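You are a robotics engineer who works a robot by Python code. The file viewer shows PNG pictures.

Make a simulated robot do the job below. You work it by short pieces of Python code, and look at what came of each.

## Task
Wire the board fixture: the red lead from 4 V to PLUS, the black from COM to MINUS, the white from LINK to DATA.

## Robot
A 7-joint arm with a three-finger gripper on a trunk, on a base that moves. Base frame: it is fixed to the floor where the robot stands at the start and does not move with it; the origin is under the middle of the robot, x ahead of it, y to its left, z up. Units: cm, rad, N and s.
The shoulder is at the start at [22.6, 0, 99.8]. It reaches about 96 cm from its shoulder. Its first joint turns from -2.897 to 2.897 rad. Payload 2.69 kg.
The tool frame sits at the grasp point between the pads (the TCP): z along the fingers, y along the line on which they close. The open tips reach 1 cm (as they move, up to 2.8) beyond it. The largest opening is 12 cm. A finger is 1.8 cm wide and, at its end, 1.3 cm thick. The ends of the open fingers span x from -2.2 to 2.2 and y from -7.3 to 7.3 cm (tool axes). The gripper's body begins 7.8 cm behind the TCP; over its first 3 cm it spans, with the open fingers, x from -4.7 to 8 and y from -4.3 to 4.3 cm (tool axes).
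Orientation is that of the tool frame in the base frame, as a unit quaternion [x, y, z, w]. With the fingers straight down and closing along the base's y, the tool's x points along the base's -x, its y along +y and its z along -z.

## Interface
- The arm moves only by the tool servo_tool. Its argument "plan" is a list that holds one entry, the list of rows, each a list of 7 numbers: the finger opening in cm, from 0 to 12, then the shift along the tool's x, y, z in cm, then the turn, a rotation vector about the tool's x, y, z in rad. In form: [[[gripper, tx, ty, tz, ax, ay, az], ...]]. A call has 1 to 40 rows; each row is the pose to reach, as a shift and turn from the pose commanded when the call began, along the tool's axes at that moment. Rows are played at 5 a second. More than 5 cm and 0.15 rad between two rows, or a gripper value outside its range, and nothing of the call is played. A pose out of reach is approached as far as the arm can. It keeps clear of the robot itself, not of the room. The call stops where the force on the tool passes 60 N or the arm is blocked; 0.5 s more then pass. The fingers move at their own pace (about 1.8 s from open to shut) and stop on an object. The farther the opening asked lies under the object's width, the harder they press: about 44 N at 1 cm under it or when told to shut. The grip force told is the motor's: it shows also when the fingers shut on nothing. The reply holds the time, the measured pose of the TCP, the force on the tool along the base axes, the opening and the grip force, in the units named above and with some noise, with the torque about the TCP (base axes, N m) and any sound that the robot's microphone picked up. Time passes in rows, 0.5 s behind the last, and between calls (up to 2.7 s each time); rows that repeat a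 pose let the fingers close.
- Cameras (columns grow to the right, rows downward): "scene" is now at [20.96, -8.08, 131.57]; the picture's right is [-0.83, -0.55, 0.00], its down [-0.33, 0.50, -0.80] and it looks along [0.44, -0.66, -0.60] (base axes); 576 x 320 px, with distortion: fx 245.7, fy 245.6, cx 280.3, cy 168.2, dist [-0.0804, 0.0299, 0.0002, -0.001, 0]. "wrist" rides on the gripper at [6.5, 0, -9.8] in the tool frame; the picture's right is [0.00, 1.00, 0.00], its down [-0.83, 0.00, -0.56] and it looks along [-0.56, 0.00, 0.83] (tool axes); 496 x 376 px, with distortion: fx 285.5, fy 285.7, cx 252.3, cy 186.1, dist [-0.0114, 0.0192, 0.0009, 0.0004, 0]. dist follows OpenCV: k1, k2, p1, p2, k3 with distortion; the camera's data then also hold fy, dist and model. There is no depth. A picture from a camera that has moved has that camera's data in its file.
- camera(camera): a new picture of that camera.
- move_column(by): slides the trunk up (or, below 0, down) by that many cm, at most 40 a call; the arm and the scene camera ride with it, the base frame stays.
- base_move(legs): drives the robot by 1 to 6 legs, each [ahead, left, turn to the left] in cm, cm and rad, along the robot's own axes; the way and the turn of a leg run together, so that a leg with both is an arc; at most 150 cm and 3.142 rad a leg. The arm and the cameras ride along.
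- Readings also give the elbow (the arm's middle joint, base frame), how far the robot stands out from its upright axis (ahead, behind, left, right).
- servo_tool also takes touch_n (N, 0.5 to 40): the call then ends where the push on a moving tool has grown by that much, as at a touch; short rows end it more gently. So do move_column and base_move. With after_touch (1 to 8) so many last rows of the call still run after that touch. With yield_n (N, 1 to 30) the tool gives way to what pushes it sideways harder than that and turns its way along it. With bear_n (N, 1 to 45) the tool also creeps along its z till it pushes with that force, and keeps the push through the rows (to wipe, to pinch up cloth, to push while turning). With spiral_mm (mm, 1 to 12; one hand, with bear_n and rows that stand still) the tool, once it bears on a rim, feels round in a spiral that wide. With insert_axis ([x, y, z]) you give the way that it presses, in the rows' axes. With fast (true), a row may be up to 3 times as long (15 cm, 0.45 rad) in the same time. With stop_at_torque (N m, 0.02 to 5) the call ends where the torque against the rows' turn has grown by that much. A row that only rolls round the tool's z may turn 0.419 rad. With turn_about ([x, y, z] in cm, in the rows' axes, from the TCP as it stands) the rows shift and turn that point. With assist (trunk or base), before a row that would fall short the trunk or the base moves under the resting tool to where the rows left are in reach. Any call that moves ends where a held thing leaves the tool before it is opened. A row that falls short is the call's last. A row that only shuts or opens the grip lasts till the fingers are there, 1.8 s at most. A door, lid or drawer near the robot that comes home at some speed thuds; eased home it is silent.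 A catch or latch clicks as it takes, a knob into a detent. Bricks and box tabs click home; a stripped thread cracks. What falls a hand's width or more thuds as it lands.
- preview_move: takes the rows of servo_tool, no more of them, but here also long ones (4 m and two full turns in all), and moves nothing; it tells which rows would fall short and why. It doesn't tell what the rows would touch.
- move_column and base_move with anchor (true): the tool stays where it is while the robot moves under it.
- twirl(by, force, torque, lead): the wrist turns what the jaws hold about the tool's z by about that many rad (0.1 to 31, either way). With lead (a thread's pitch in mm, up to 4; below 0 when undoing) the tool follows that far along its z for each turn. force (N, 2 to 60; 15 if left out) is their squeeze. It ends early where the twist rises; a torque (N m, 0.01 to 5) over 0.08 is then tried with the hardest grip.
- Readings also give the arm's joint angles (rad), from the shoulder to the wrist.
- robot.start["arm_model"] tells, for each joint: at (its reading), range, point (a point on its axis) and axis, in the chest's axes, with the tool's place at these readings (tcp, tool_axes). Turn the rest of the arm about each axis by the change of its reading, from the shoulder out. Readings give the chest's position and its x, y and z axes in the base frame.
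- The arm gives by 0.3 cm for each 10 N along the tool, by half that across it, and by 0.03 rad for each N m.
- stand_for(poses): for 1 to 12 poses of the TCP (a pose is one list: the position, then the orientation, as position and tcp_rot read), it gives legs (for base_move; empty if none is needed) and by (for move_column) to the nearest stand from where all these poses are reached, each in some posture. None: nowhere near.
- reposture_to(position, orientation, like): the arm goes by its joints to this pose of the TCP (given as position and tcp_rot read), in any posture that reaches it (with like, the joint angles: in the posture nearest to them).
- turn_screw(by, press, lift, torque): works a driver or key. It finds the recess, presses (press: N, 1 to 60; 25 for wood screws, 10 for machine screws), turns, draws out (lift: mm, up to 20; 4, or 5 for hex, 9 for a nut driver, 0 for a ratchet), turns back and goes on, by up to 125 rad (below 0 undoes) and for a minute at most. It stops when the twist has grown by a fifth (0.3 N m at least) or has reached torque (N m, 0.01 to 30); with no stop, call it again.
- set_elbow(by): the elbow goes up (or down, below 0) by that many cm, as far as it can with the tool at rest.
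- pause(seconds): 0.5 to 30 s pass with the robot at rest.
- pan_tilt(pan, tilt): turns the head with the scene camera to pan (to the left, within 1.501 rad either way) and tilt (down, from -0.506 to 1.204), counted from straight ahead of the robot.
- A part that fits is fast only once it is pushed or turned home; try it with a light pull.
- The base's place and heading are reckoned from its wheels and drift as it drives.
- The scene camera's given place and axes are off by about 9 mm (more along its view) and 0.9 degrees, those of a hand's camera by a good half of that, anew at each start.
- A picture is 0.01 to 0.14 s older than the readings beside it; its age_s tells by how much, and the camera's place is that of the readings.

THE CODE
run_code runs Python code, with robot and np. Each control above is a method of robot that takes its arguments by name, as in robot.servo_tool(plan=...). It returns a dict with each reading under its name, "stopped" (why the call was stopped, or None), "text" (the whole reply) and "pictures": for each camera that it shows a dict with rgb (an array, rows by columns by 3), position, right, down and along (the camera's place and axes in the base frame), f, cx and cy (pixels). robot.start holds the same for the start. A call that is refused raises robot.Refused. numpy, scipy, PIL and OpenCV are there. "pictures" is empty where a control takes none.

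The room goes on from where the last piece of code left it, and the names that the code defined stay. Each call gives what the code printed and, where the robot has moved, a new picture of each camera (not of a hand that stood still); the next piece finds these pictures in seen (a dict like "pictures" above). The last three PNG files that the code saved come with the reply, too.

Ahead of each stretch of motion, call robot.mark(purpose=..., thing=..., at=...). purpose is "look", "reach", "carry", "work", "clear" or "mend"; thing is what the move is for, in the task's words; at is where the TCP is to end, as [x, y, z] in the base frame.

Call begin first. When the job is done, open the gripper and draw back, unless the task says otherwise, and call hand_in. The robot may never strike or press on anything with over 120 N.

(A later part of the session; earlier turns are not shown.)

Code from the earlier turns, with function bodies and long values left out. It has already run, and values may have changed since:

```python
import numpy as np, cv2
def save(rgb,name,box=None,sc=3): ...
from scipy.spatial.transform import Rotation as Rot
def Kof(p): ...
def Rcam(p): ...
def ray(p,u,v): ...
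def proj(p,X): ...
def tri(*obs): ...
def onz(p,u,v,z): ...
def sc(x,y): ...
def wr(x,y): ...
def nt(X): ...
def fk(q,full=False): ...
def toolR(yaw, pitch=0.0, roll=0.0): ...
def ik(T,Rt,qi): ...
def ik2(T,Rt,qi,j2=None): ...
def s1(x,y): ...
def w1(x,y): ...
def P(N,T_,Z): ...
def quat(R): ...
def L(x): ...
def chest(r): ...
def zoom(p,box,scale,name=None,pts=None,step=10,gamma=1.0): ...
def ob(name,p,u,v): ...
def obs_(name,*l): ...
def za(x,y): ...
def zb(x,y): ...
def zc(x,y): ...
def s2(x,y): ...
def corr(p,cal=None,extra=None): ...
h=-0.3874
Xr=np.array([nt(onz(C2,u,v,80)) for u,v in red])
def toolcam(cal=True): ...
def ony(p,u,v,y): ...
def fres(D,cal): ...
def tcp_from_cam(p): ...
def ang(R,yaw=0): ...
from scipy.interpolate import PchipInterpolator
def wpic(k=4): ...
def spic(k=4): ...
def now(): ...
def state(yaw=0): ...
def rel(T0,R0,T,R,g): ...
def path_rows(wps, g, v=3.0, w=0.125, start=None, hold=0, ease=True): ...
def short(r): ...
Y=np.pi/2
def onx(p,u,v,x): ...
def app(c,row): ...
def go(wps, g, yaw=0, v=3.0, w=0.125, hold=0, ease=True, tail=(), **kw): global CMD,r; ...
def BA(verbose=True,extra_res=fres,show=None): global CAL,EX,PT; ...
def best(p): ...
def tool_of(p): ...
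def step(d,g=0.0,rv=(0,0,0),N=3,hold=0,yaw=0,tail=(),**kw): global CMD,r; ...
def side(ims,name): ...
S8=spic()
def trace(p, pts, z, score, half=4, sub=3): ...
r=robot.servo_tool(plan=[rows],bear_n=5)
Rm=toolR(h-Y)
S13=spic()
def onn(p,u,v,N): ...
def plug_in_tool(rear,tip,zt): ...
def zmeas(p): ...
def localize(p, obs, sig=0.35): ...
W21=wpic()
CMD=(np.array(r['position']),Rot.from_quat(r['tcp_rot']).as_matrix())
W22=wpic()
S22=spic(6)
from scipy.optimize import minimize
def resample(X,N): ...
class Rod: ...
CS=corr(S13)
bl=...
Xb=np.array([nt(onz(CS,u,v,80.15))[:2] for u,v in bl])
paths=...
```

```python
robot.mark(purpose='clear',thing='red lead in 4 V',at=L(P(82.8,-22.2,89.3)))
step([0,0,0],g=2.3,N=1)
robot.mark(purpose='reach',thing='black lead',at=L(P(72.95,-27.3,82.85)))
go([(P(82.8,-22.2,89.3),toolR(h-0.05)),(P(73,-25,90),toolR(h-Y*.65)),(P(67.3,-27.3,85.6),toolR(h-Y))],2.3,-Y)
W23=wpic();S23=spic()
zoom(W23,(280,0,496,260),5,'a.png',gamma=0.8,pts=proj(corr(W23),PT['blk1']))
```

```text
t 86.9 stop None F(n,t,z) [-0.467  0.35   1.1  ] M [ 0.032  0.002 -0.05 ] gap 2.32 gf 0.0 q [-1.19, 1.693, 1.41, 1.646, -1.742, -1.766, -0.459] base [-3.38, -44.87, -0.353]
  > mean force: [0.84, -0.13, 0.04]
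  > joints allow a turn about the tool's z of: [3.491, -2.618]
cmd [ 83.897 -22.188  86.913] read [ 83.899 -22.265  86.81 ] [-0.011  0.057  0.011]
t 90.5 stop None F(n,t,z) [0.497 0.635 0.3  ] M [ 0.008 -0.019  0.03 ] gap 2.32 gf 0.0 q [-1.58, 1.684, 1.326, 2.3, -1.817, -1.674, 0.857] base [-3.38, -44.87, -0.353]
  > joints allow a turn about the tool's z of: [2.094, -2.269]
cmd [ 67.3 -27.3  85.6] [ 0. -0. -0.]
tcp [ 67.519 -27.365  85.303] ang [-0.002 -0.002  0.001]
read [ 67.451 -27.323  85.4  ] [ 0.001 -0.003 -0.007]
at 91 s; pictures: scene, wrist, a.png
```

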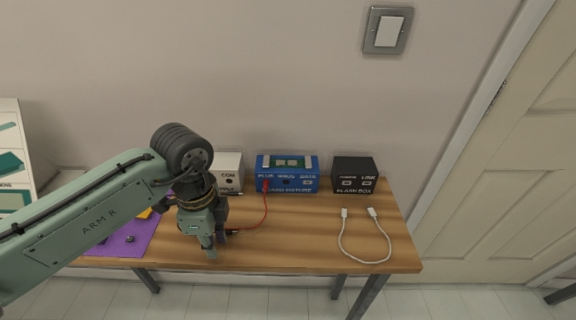

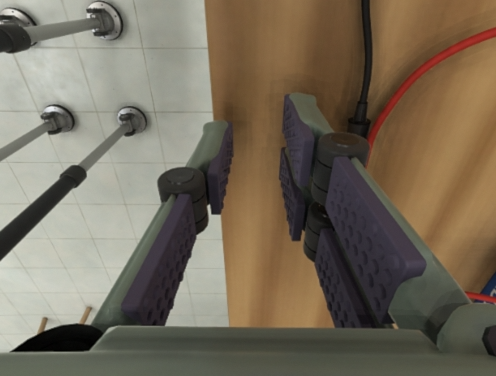

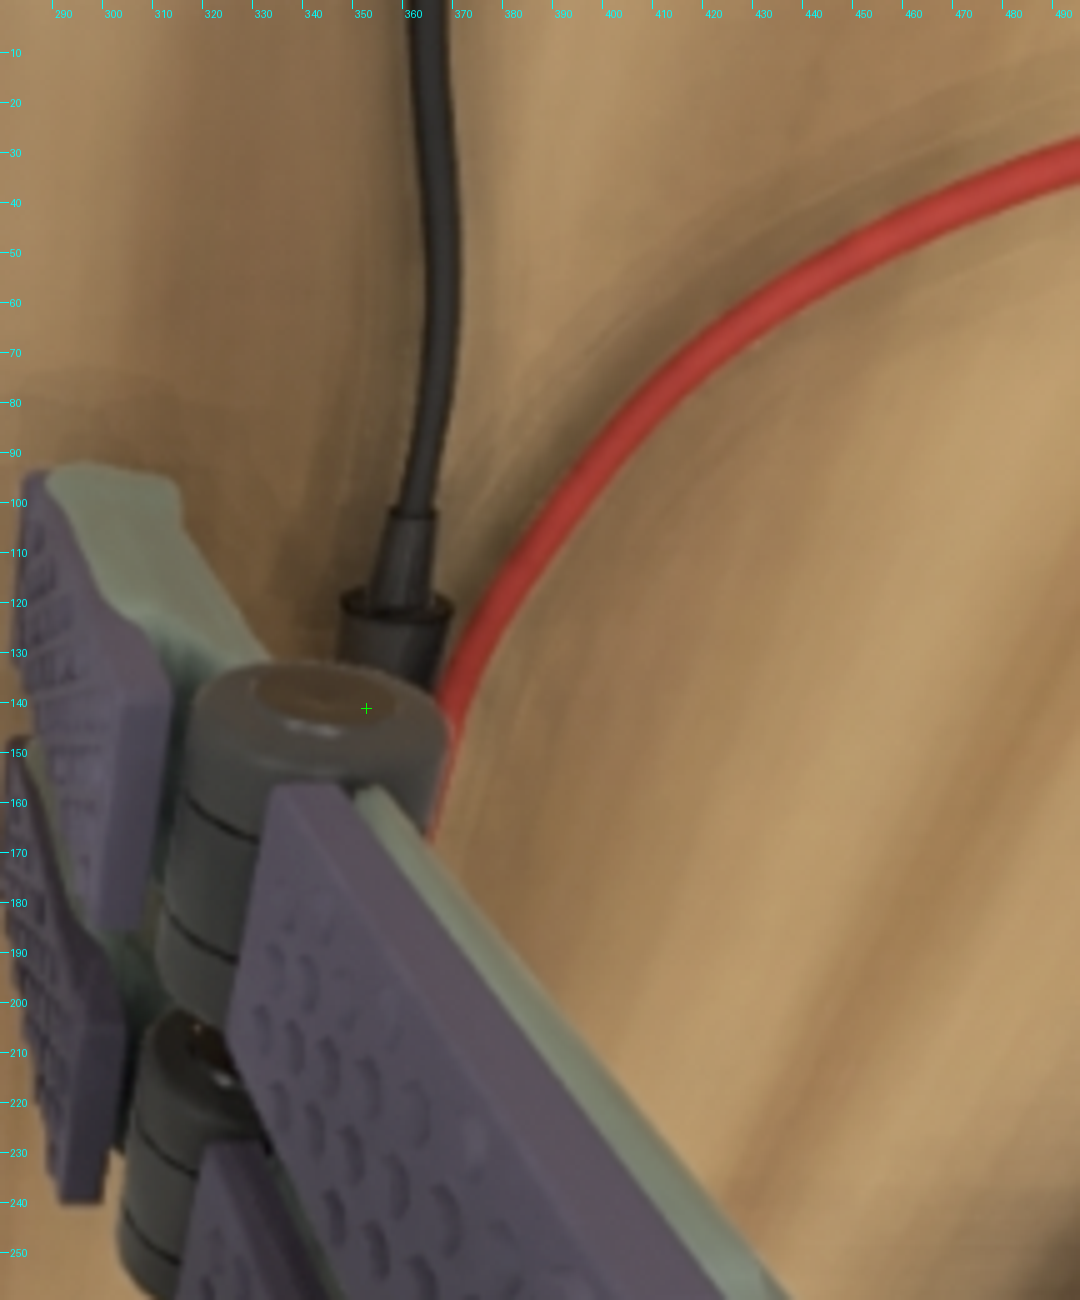

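```python
im=S22['rgb'].astype(float)
pxs,_=trace(S22,[(205.5,198),(202.8,210),(205,218),(211,224),(222,227.7),(235,228),(250,228),(258,224),(264,216),(266,209),(264,198)],82,im[...,0]-1.5*im[...,1],half=2,sub=1)
CS=corr(S22);CW=corr(W23)
for uv in [(490,33),(455,48),(420,70),(395,97),(378,122),(369.5,140),(365,160)]:
    o,d=ray(CW,*uv);ss=np.linspace(8,20,600);Xs=o+ss[:,None]*d;pp=proj(CS,Xs)
    D=np.linalg.norm(pp[:,None]-pxs[None],axis=2).min(1);i=D.argmin();print(uv,nt(Xs[i]),D[i].round(2))
print('rear of blk1',nt(onz(CW,358.8,120.3,80.5)),'relief',nt(onz(CW,362,101.5,80.5)))
print('scene blk1',nt(onz(CS,225.3,232,80.5)),nt(PT['blk1']))
```

```text
(490, 33) [ 76.112 -22.763  83.126] 0.19
(455, 48) [ 75.266 -23.3    82.785] 0.14
(420, 70) [ 74.346 -24.174  82.484] 0.01
(395, 97) [ 73.298 -25.113  83.142] 0.05
(378, 122) [ 72.317 -25.757  84.331] 0.01
(369.5, 140) [ 73.602 -28.026  81.066] 0.04
(365, 160) [ 73.626 -29.237  81.079] 0.06
rear of blk1 [ 73.014 -27.143  80.5  ] relief [ 72.965 -26.129  80.5  ]
scene blk1 [ 72.866 -28.333  80.5  ] [ 72.94  -28.365  80.504]
at 91 s; pictures: none, as the robot has not moved
```

```python
wps=[(P(68.6,-24.3,84.2),Rm),(P(71.3,-23.6,83.95),Rm),(P(72.75,-24.4,83.35),Rm),(P(72.95,-27.3,83.0),Rm)]
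go(wps,2.3,-Y,v=1.2,hold=1)
W24=wpic();S24=spic()
zoom(W24,(170,0,420,260),5,'a.png',gamma=0.7);zoom(S24,(165,165,295,260),9,'b.png',gamma=0.8)
```

```text
t 93.2 stop None F(n,t,z) [-0.257 -0.429  0.   ] M [-0.007 -0.035 -0.01 ] gap 2.32 gf 0.1 q [-1.442, 1.663, 1.419, 2.162, -1.73, -1.646, 0.871] base [-3.38, -44.87, -0.353]
  > joints allow a turn about the tool's z of: [2.094, -3.491]
cmd [ 72.95 -27.3   83.  ] [ 0. -0. -0.]
tcp [ 72.903 -27.285  82.944] ang [ 0.001 -0.001  0.004]
read [ 72.738 -27.391  83.04 ] [ 0.003  0.001 -0.001]
at 93 s; pictures: scene, wrist, a.png, b.png
```

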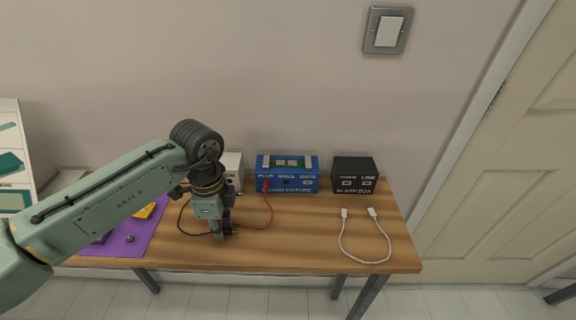

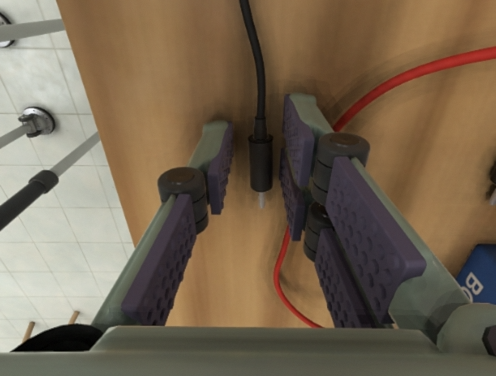

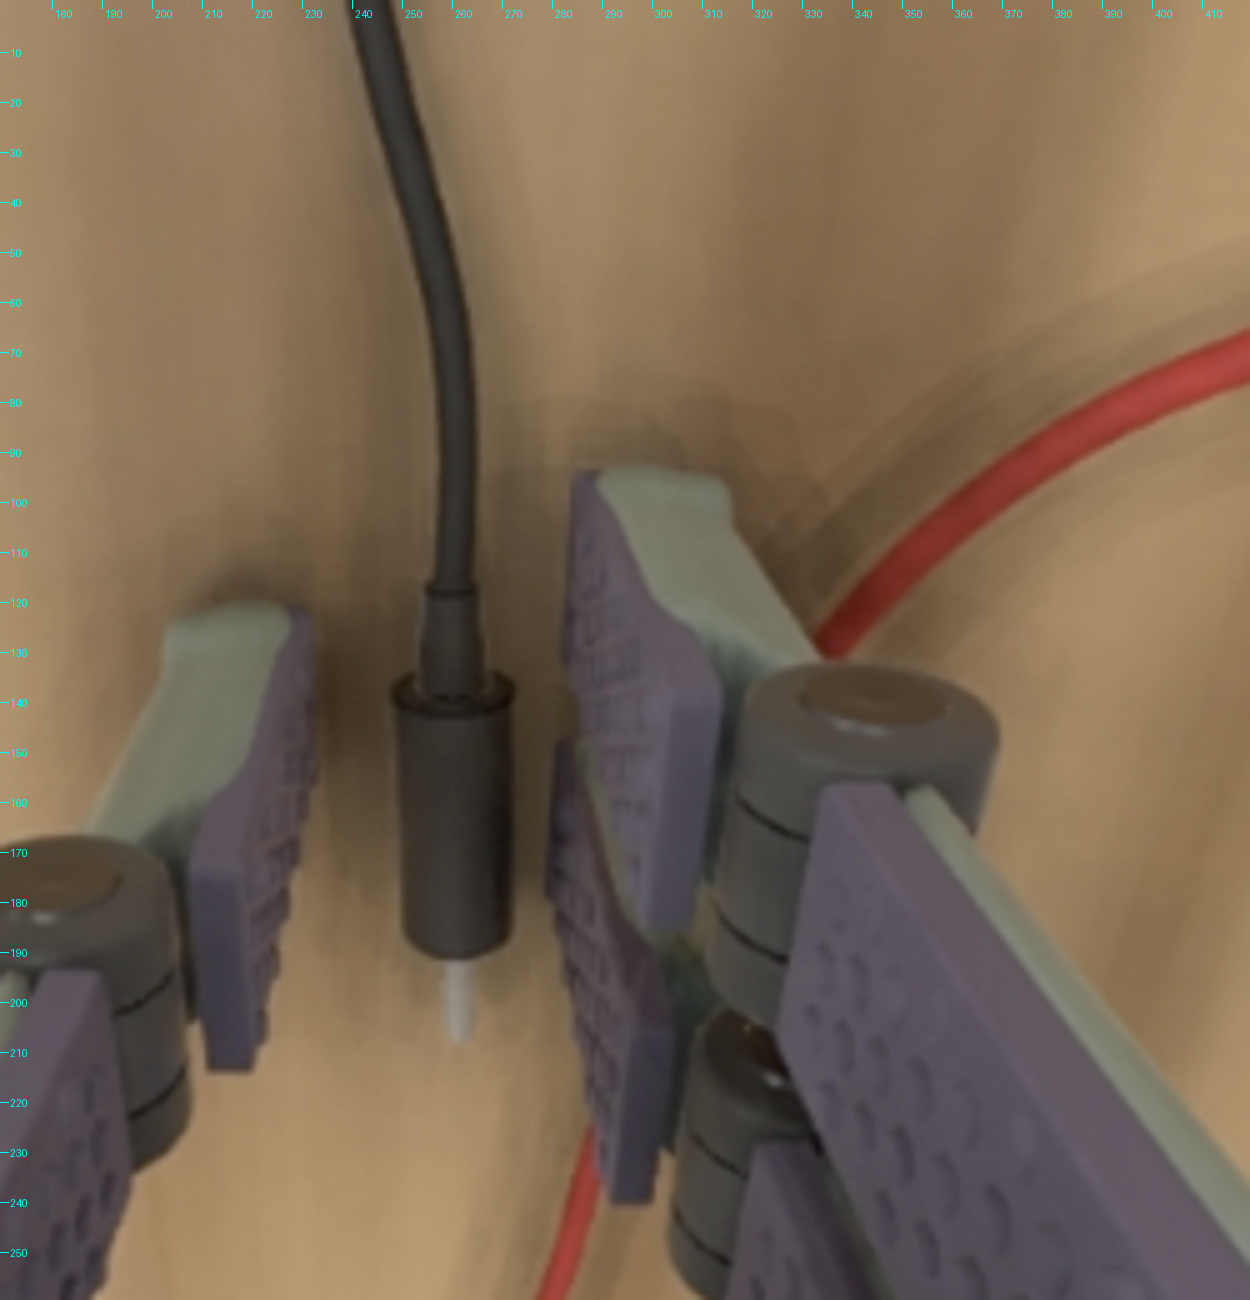

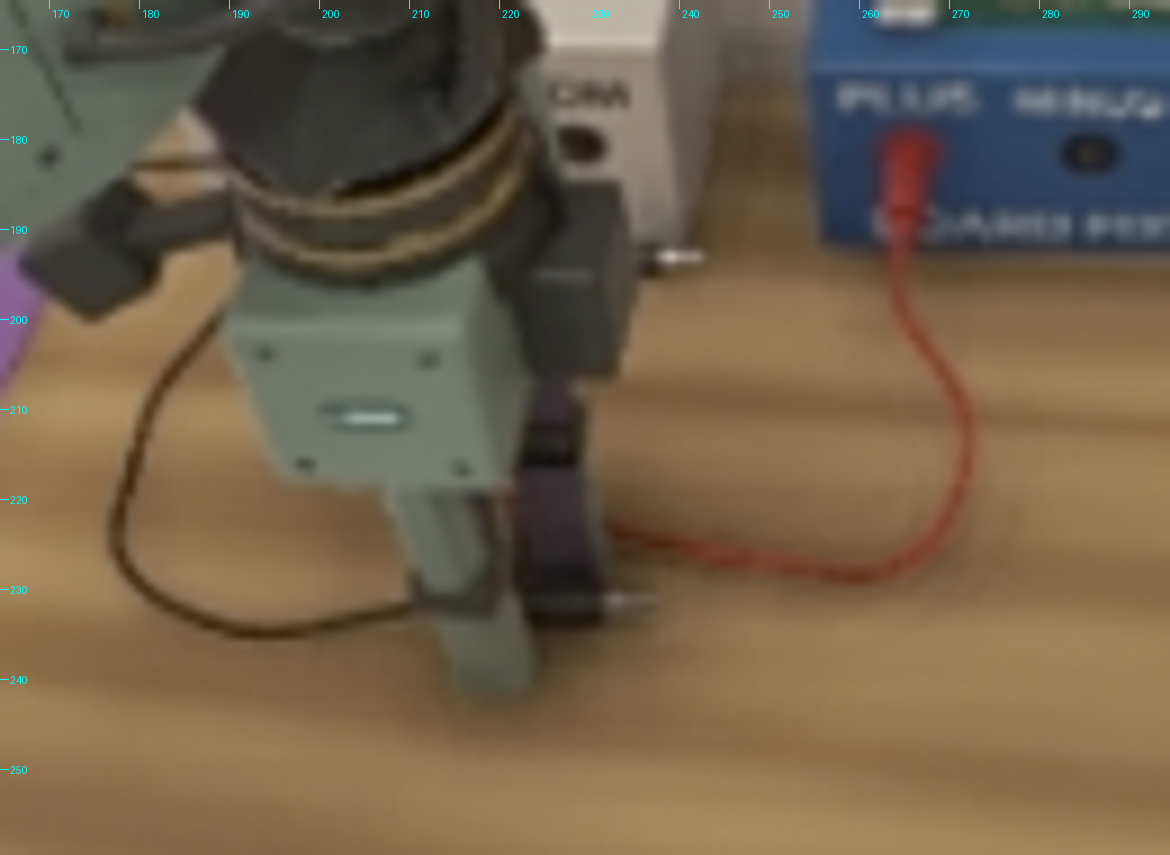

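```python
TC=toolcam();zt=zmeas(W24)-80.48
a,b,d=plug_in_tool((260.2,138),(261.3,208),zt)
gp=b-3.82*d;rz=np.arctan2(-d[1],-d[0]);print(gp,rz)
step([gp[0],gp[1],0.13],g=2.3,rv=(0,0,rz),N=1,tail=(0,0),yaw=-Y)
W25=wpic();zoom(W25,(215,100,305,220),8,'a.png',gamma=0.65);state(-Y)
```

```text
rear [0.195 0.165 2.512] tip [-3.972  0.302  2.512] len 4.169072942886314
[-0.154  0.176  2.512] -0.033001313508677584
t 94.5 stop None F(n,t,z) [0.421 0.82  1.2  ] M [ 0.026 -0.011  0.   ] gap 1.19 gf 43.8 q [-1.431, 1.662, 1.426, 2.155, -1.724, -1.642, 0.836] base [-3.38, -44.87, -0.353]
  > mean force: [0.06, -0.38, 0.58]
  > joints allow a turn about the tool's z of: [2.094, -3.665]
cmd [ 73.126 -27.454  82.87 ] read [ 73.113 -27.303  82.68 ] [0.    0.    0.032]
tcp [ 73.055 -27.42   82.739] ang [0.    0.    0.034]
at 95 s; pictures: scene, wrist, a.png
```

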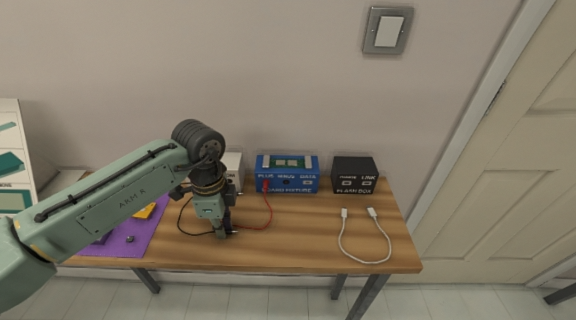

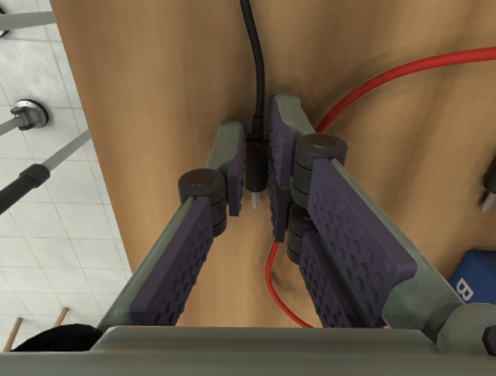

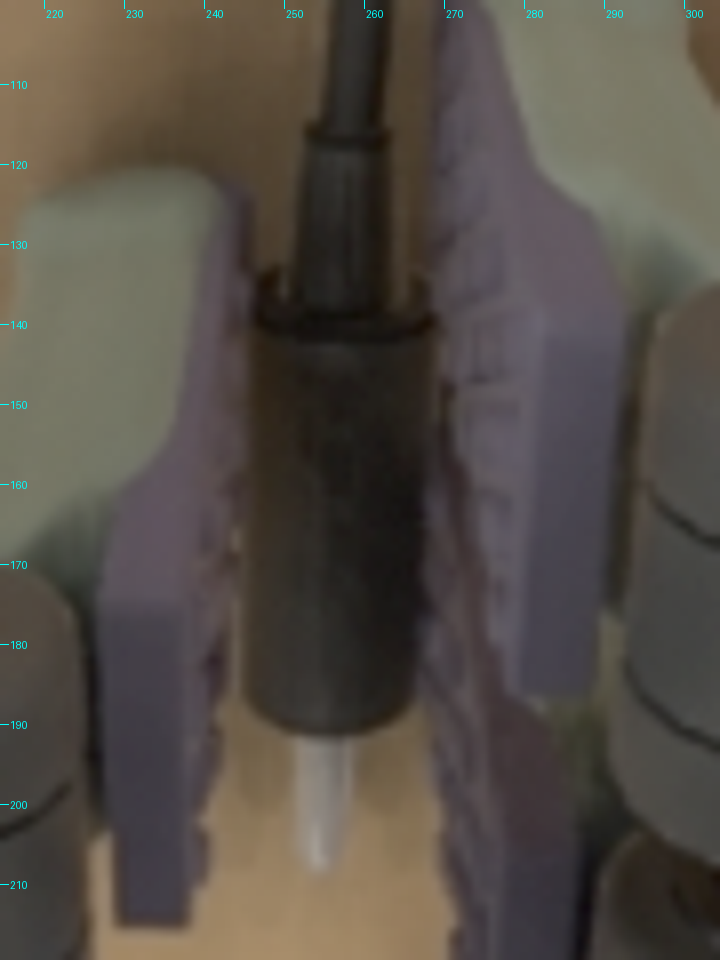

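```python
print(onz(TC,254.7,209,2.25))
D=np.radians
wps=[(P(71.2,-27.9,83.6),toolR(h+D(-88))),(P(67,-31.5,84.2),toolR(h+D(-80))),(P(62.3,-42,84.8),toolR(h+D(-45))),(P(70,-45.3,86),toolR(h+D(-15))),(P(78,-42.7,86.45),toolR(h+D(-1))),(P(81.4,-42.4,86.56),toolR(h+0.015))]
rows=path_rows(wps,0,v=2.2,start=CMD);print(len(rows),robot.preview_move(plan=[rows])['text'])
robot.mark(purpose='carry',thing='black lead to MINUS',at=L(P(81.4,-42.4,86.56)))
go(wps,0.0,0,v=2.2,hold=2)
W26=wpic();S26=spic();zoom(W26,(195,110,315,260),7,'a.png',gamma=0.65)
zoom(W26,(0,120,496,320),3,'b.png',gamma=0.8,step=20,pts=np.array([proj(corr(W26),PT[k])[0] for k in ['MINUS','DATA','PLUS','fixBR','flashBL','fixTR']]))
zoom(S26,(165,150,345,280),7,'c.png',gamma=0.9)
```

```text
[-3.838 -0.062  2.25 ]
21 every row is in reach
t 99.2 stop None F(n,t,z) [-0.206  0.24  -1.   ] M [-0.016 -0.039 -0.01 ] gap 1.19 gf 43.8 q [-0.969, 1.85, 1.485, 1.944, -1.861, -1.548, -0.962] base [-3.38, -44.87, -0.353]
  > mean force: [0.02, -0.3, 0.5]
  > joints allow a turn about the tool's z of: [4.014, -2.094]
cmd [ 81.4  -42.4   86.56] [0.    0.    0.015]
tcp [ 81.407 -42.395  86.209] ang [ 0.001 -0.001  0.014]
read [ 81.509 -42.216  86.35 ] [0.    0.    0.009]
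at 99 s; pictures: scene, wrist, a.png, b.png, c.png
```

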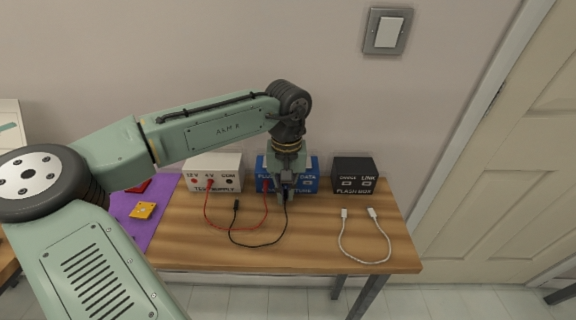

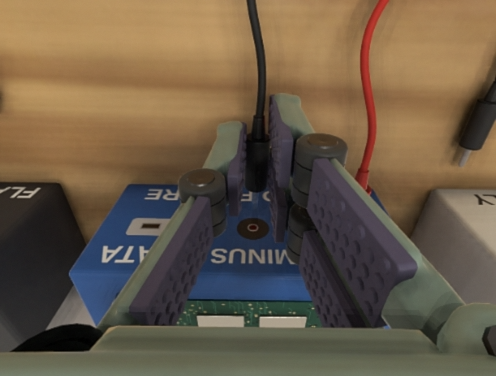

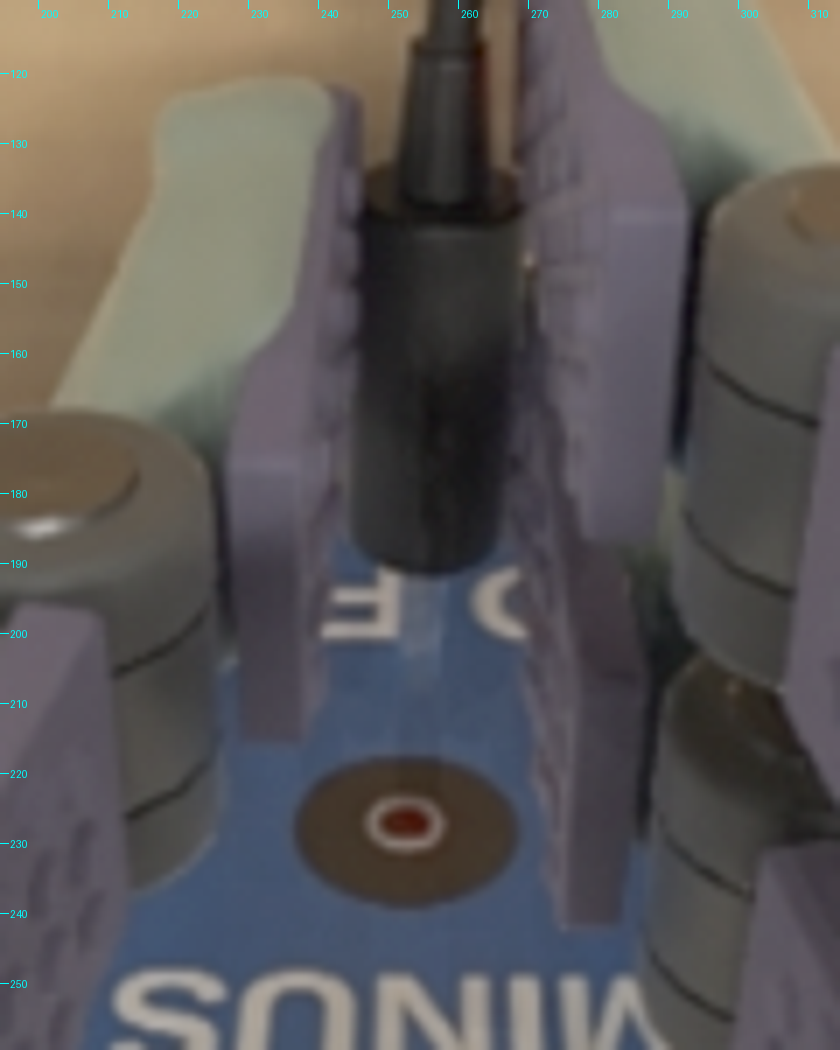

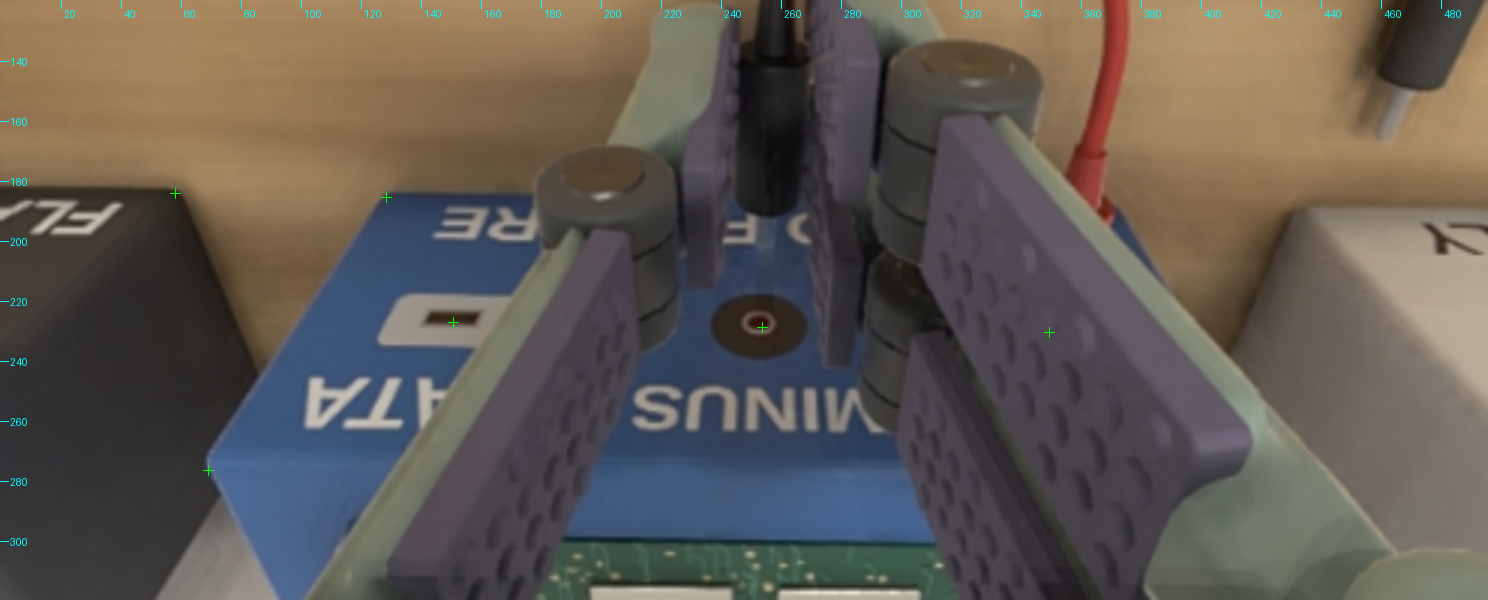

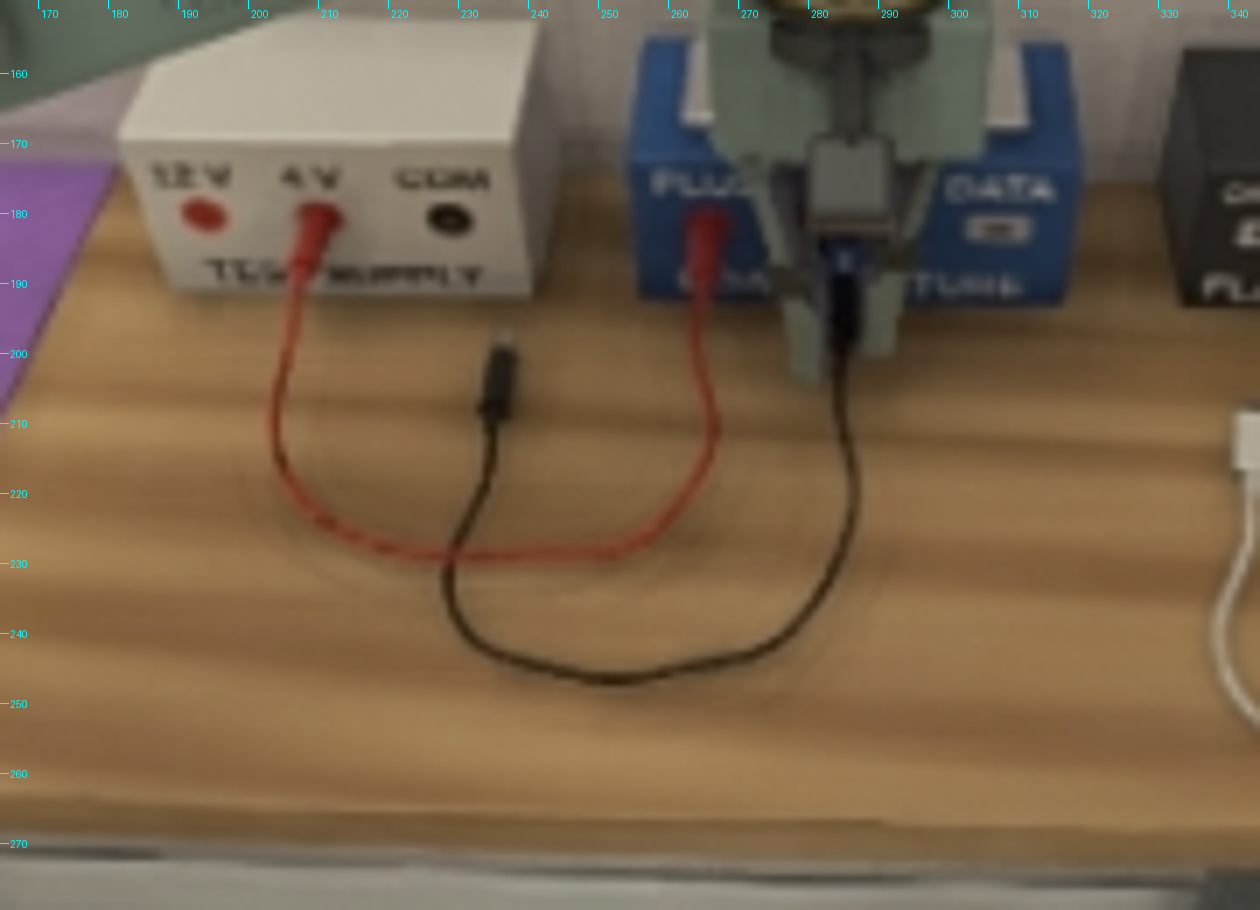

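```python
T_,R_=localize(W26,[('MINUS',252.4,227.0),('DATA',149.7,225.3),('fixBR',127.7,184.2),('flashBL',58,182.9)])
sk=R_.T@(PT['MINUS']-T_);print(nt(T_),sk)
tip=np.array([-3.84,-0.062,2.25]);dd=sk-tip;print(dd)
robot.mark(purpose='work',thing='black lead into MINUS',at=L(P(84,-42.4,86.6)))
step([float(dd[0])+0.3,float(dd[1]),-0.1],N=3,hold=1)
W27=wpic();state();zoom(W27,(110,150,300,250),7,'a.png',gamma=0.7,pts=np.array([proj(corr(W27),PT[k])[0] for k in ['MINUS','DATA','fixBR']]))
```

```text
res [ 0.05  0.11  0.2   0.15  0.05 -0.13 -0.25 -0.09] corr [ 0.047  0.077  0.108 -0.    -0.001 -0.001]
[ 81.427 -42.313  86.32 ] [-4.937 -0.178  2.023]
[-1.097 -0.116 -0.227]
t 100.2 stop None F(n,t,z) [ 0.164  0.391 -0.9  ] M [-0.002 -0.022 -0.02 ] gap 1.19 gf 43.5 q [-0.948, 1.847, 1.489, 1.911, -1.859, -1.555, -0.949] base [-3.38, -44.87, -0.353]
  > joints allow a turn about the tool's z of: [4.014, -2.094]
cmd [ 82.198 -42.504  86.66 ] read [ 82.431 -42.412  86.58 ] [0.    0.    0.009]
tcp [ 82.283 -42.461  86.38 ] ang [ 0.    -0.002  0.013]
at 100 s; pictures: scene, wrist, a.png
```

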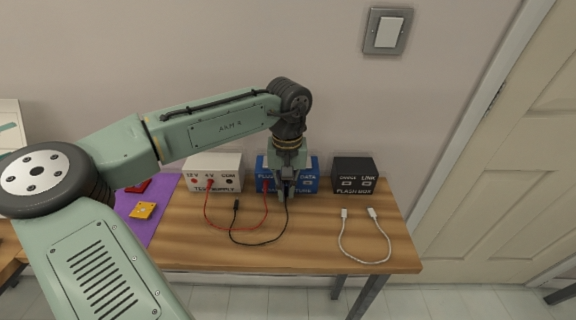

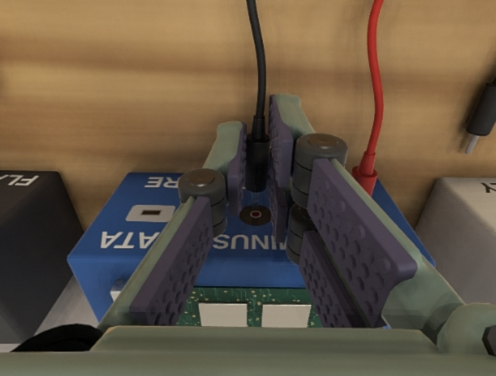

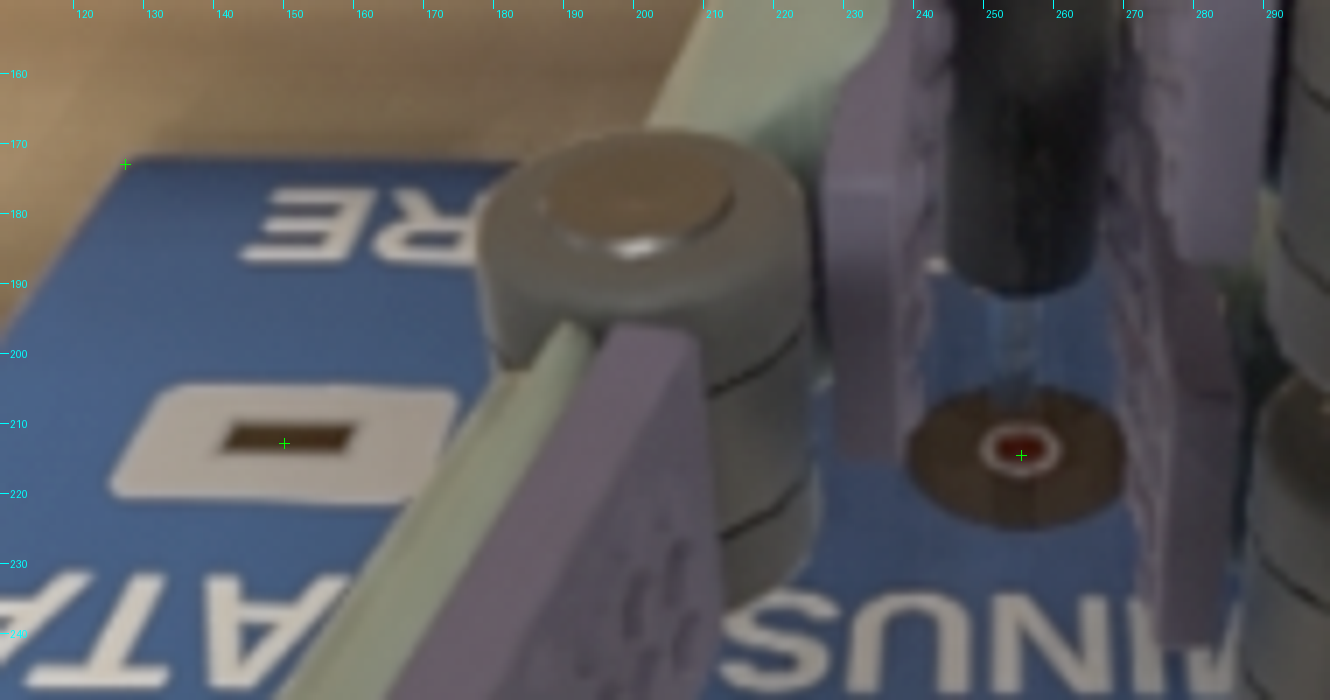

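```python
T_,R_=localize(W27,[('MINUS',255.2,213.6),('DATA',150.7,212.0),('fixBR',128.2,172.0)])
print(nt(T_),R_.T@(PT['MINUS']-T_)-tip)
def press(f=14,sp=3):
    global CMD
    step([0,0,0],N=3,bear_n=f,spiral_mm=sp,insert_axis=[-1,0,0])
    CMD=(np.array(r['position']),Rot.from_quat(r['tcp_rot']).as_matrix());return 'snap' in r['text'] or 'click' in r['text']
ok=press();W28=wpic()
if ok:
    step([0.27,0,0],N=5,hold=2,touch_n=10)
W29=wpic();side([zoom(W28,(215,120,295,240),7,gamma=0.6),zoom(W29,(215,120,295,240),7,gamma=0.6)],'a.png')
zoom(W29,(400,30,496,170),7,'b.png',gamma=0.8)
S29=spic();zoom(S29,(185,170,305,260),10,'c.png',gamma=0.9)
```

```text
res [ 0.25  0.03 -0.11 -0.19 -0.16  0.22] corr [-0.014  0.022  0.071 -0.002 -0.001  0.   ]
[ 82.276 -42.457  86.458] [-0.248  0.042 -0.087]
t 105.9 stop stopped in row 3: it sank and bears again, or is held from two sides; the commanded pose is now the measured one F(n,t,z) [-4.287 -0.345  2.7  ] M [-0.016 -0.093  0.03 ] gap 1.19 gf 44.0 q [-0.885, 1.831, 1.504, 1.791, -1.887, -1.614, -0.894] base [-3.36, -44.88, -0.353]
  > mean force: [-5.33, 2.75, 1.66]
  > joints allow a turn about the tool's z of: [3.84, -2.269]
  > the tool went since the first touch: [0.74, -0.28, 0.13]
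  > heard: snap
  > stopped in row 3: it sank and bears again, or is held from two sides; the commanded pose is now the measured one
cmd [ 84.246 -42.438  86.67 ] read [ 84.246 -42.438  86.67 ] [-0.002  0.061  0.009]
t 107.4 stop None F(n,t,z) [ 6.781 -0.473  1.   ] M [-0.021 -0.16  -0.02 ] gap 1.19 gf 43.6 q [-0.892, 1.831, 1.501, 1.799, -1.881, -1.609, -0.897] base [-3.37, -44.87, -0.353]
  > mean force: [5.26, -2.5, 0.13]
  > joints allow a turn about the tool's z of: [3.84, -2.269]
cmd [ 83.976 -42.441  86.686] read [ 84.233 -42.433  86.65 ] [-0.004  0.05   0.009]
at 107 s; pictures: scene, wrist, a.png, b.png, c.png
```

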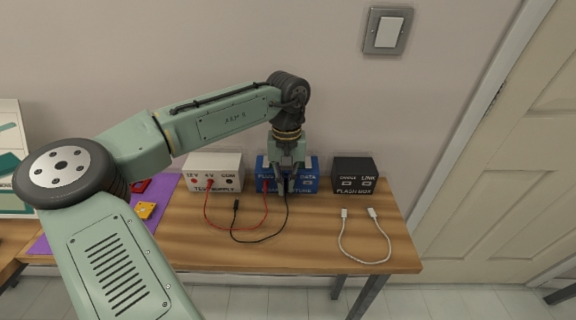

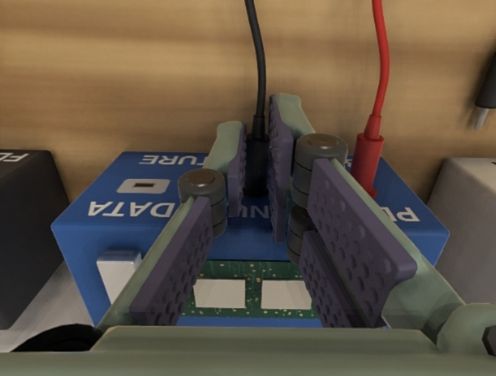

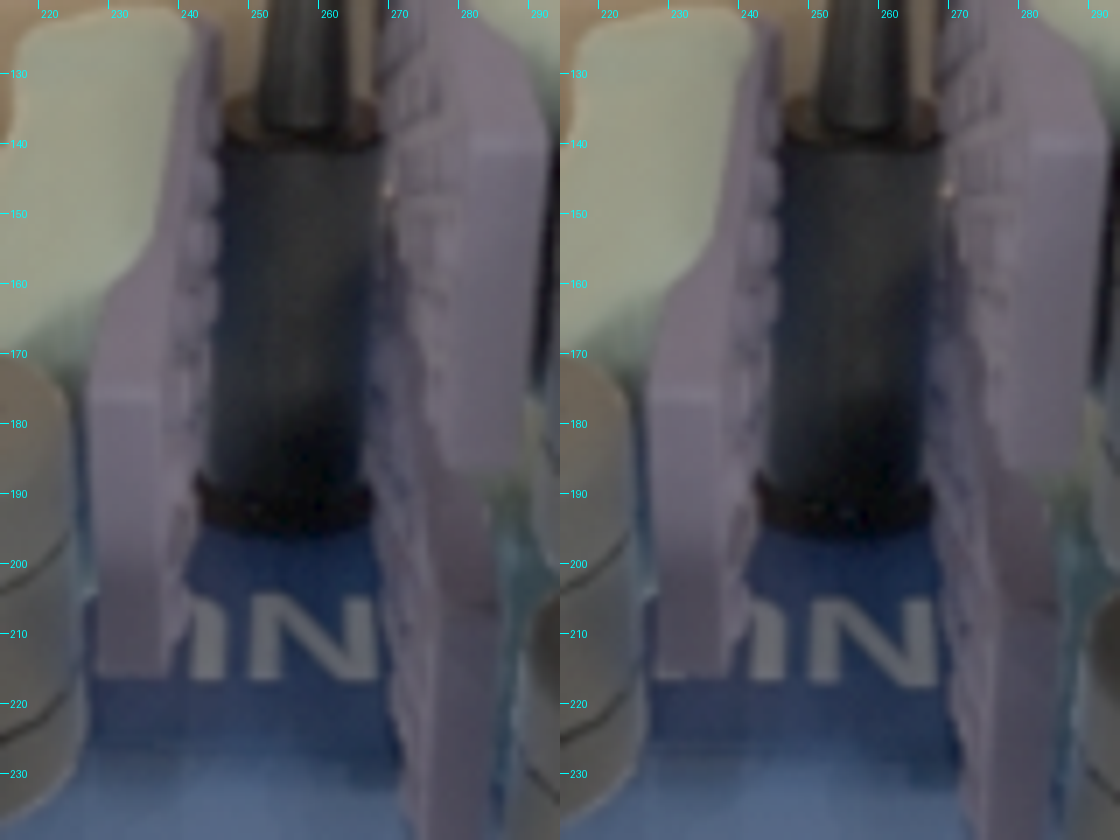

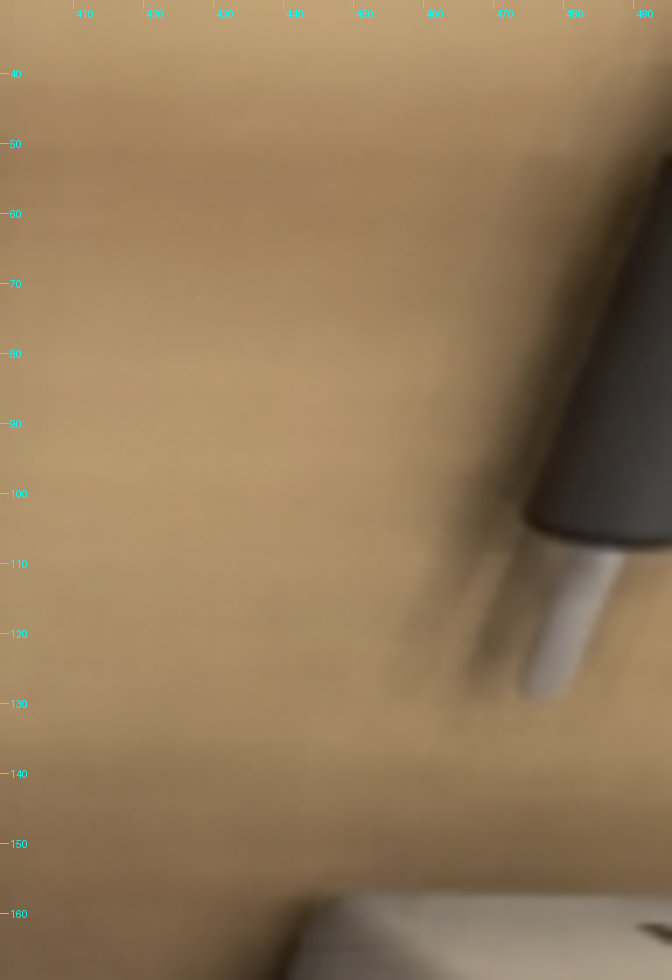

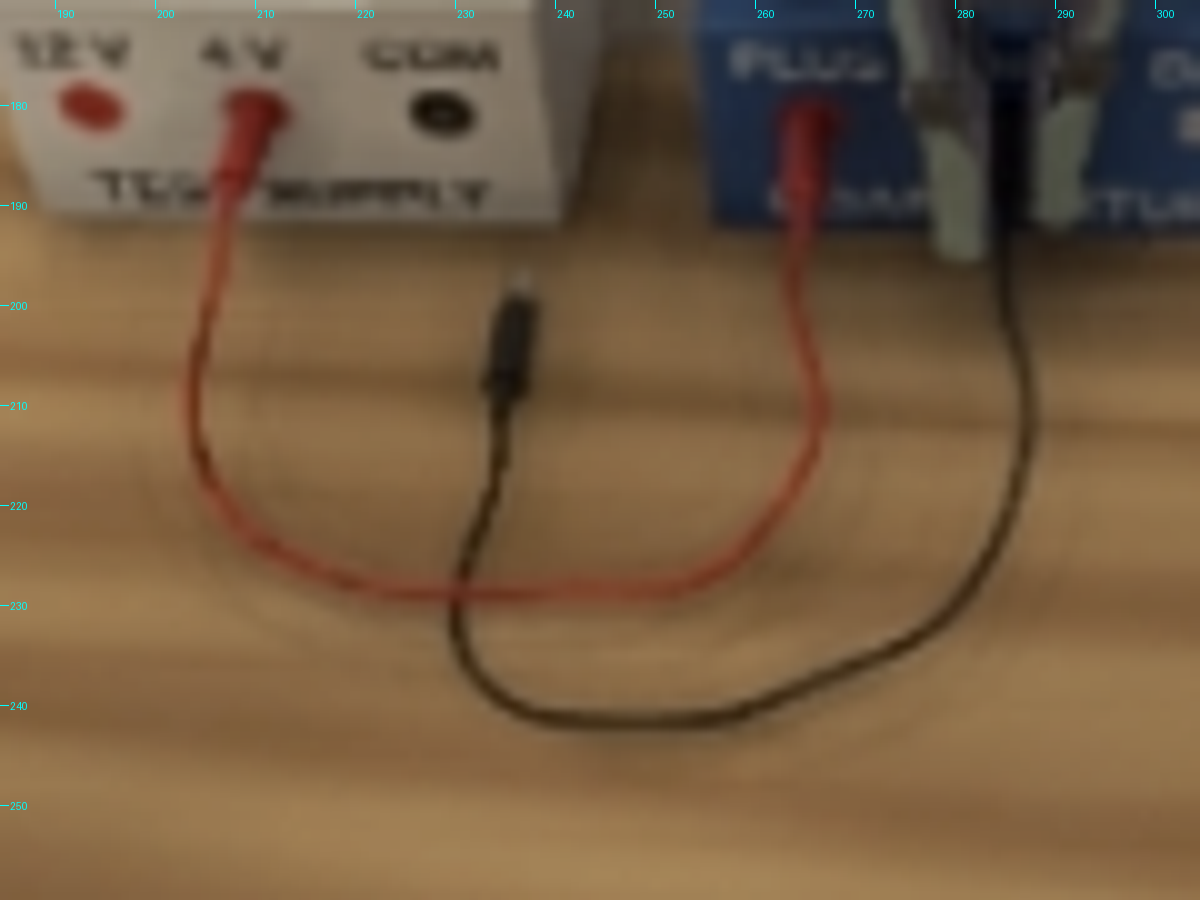

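```python
tp=onz(corr(W29),476.8,129.3,80.5);ce=onz(corr(S29),235.5,203.7,80.5);re=onz(corr(S29),234.7,209,80.5);print(nt(tp),nt(ce),nt(re))
robot.mark(purpose='clear',thing='black lead in MINUS',at=L(P(83,-42.3,89.3)))
step([0,0,0],g=2.4,N=1)
g0=nt(tp)+[-3.82,0,0]
robot.mark(purpose='reach',thing='black lead',at=L(P(g0[0],g0[1],82.85)))
go([(P(83,-42.2,89.3),toolR(h)),(P(81.5,-35,89.8),toolR(h)),(P(g0[0],g0[1],85.8),toolR(h))],2.4,0,v=2.3,hold=1)
W30=wpic();zoom(W30,(215,85,305,190),10,'a.png',gamma=0.7)
```

```text
[ 84.403 -29.229  80.5  ] [ 81.664 -29.369  80.5  ] [ 79.885 -29.448  80.5  ]
t 108.5 stop None F(n,t,z) [ 0.799 -0.106 -1.   ] M [0.024 0.021 0.04 ] gap 2.39 gf 0.1 q [-0.892, 1.829, 1.501, 1.799, -1.88, -1.609, -0.897] base [-3.38, -44.87, -0.353]
  > mean force: [0.17, -0.17, -0.13]
  > joints allow a turn about the tool's z of: [3.84, -2.269]
cmd [ 83.976 -42.441  86.686] read [ 84.229 -42.424  86.64 ] [-0.004  0.05   0.009]
t 110.9 stop None F(n,t,z) [-0.181 -0.614 -0.5  ] M [-0.008  0.019 -0.05 ] gap 2.39 gf 0.0 q [-1.236, 1.766, 1.454, 1.922, -1.798, -1.611, -0.67] base [-3.38, -44.87, -0.353]
  > joints allow a turn about the tool's z of: [3.665, -2.443]
cmd [ 80.583 -29.229  85.8  ] [-0.  0. -0.]
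tcp [ 80.409 -29.254  85.929] ang [-0.002 -0.001  0.006]
read [ 80.451 -29.168  85.8  ] [ 0.    -0.002  0.001]
at 111 s; pictures: scene, wrist, a.png
```

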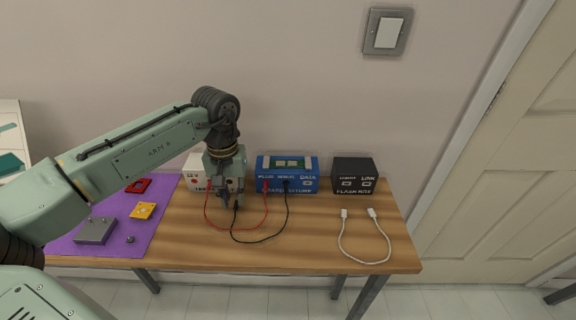

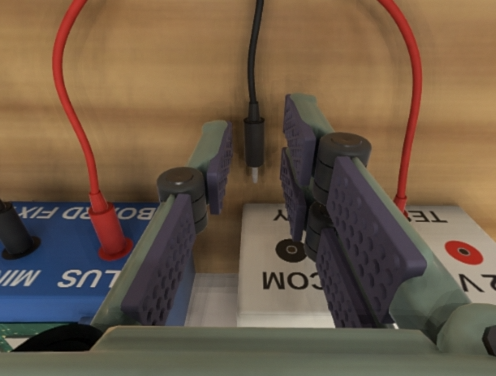

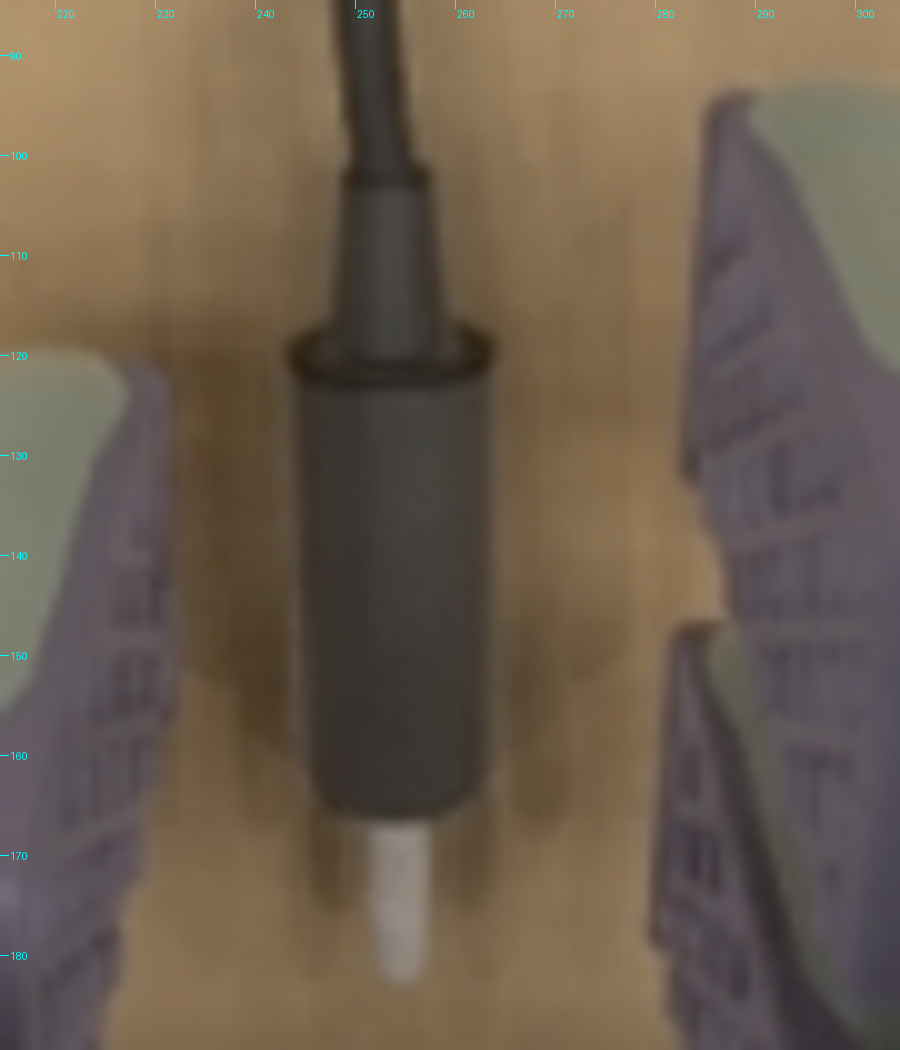

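```python
zt=zmeas(W30)-80.48
a,b,d=plug_in_tool((253.6,119.5),(254.5,182.6),zt)
gp=b-3.82*d;rz=np.arctan2(-d[1],-d[0]);print(gp,rz)
Tm=(W30['T']+np.array(r['position']))/2
Tn=(Tm+CMD[0])/2+CMD[1]@np.array([gp[0],gp[1],0]);Tn[2]=82.88;Rn=CMD[1]@Rot.from_rotvec([0,0,rz]).as_matrix()
go([(Tn,Rn)],2.4,0,v=1.0,hold=1,tail=(0,0))
W31=wpic();zoom(W31,(215,100,305,220),8,'a.png',gamma=0.65)
zoom(W31,(0,150,496,330),3,'b.png',gamma=0.8,step=20,pts=np.array([proj(corr(W31),PT[k])[0] for k in ['12V','4V','COM','PLUS','fixBL']]))
```

```text
rear [ 0.019 -0.154  5.385] tip [-4.175 -0.073  5.385] len 4.195056955921515
[-0.356 -0.147  5.385] -0.019434806541761572
t 113.3 stop None F(n,t,z) [-0.168  0.147 -0.1  ] M [ 0.039 -0.016 -0.02 ] gap 1.21 gf 44.2 q [-1.227, 1.742, 1.511, 1.927, -1.754, -1.567, -0.689] base [-3.38, -44.87, -0.353]
  > mean force: [-0.13, -0.1, -0.07]
  > joints allow a turn about the tool's z of: [3.665, -2.443]
cmd [ 80.863 -29.367  82.88 ] [-0.     0.     0.019]
tcp [ 80.681 -29.312  82.766] ang [-0.002  0.001  0.021]
read [ 80.81  -29.227  82.78 ] [-0.003  0.004  0.017]
at 113 s; pictures: scene, wrist, a.png, b.png
```

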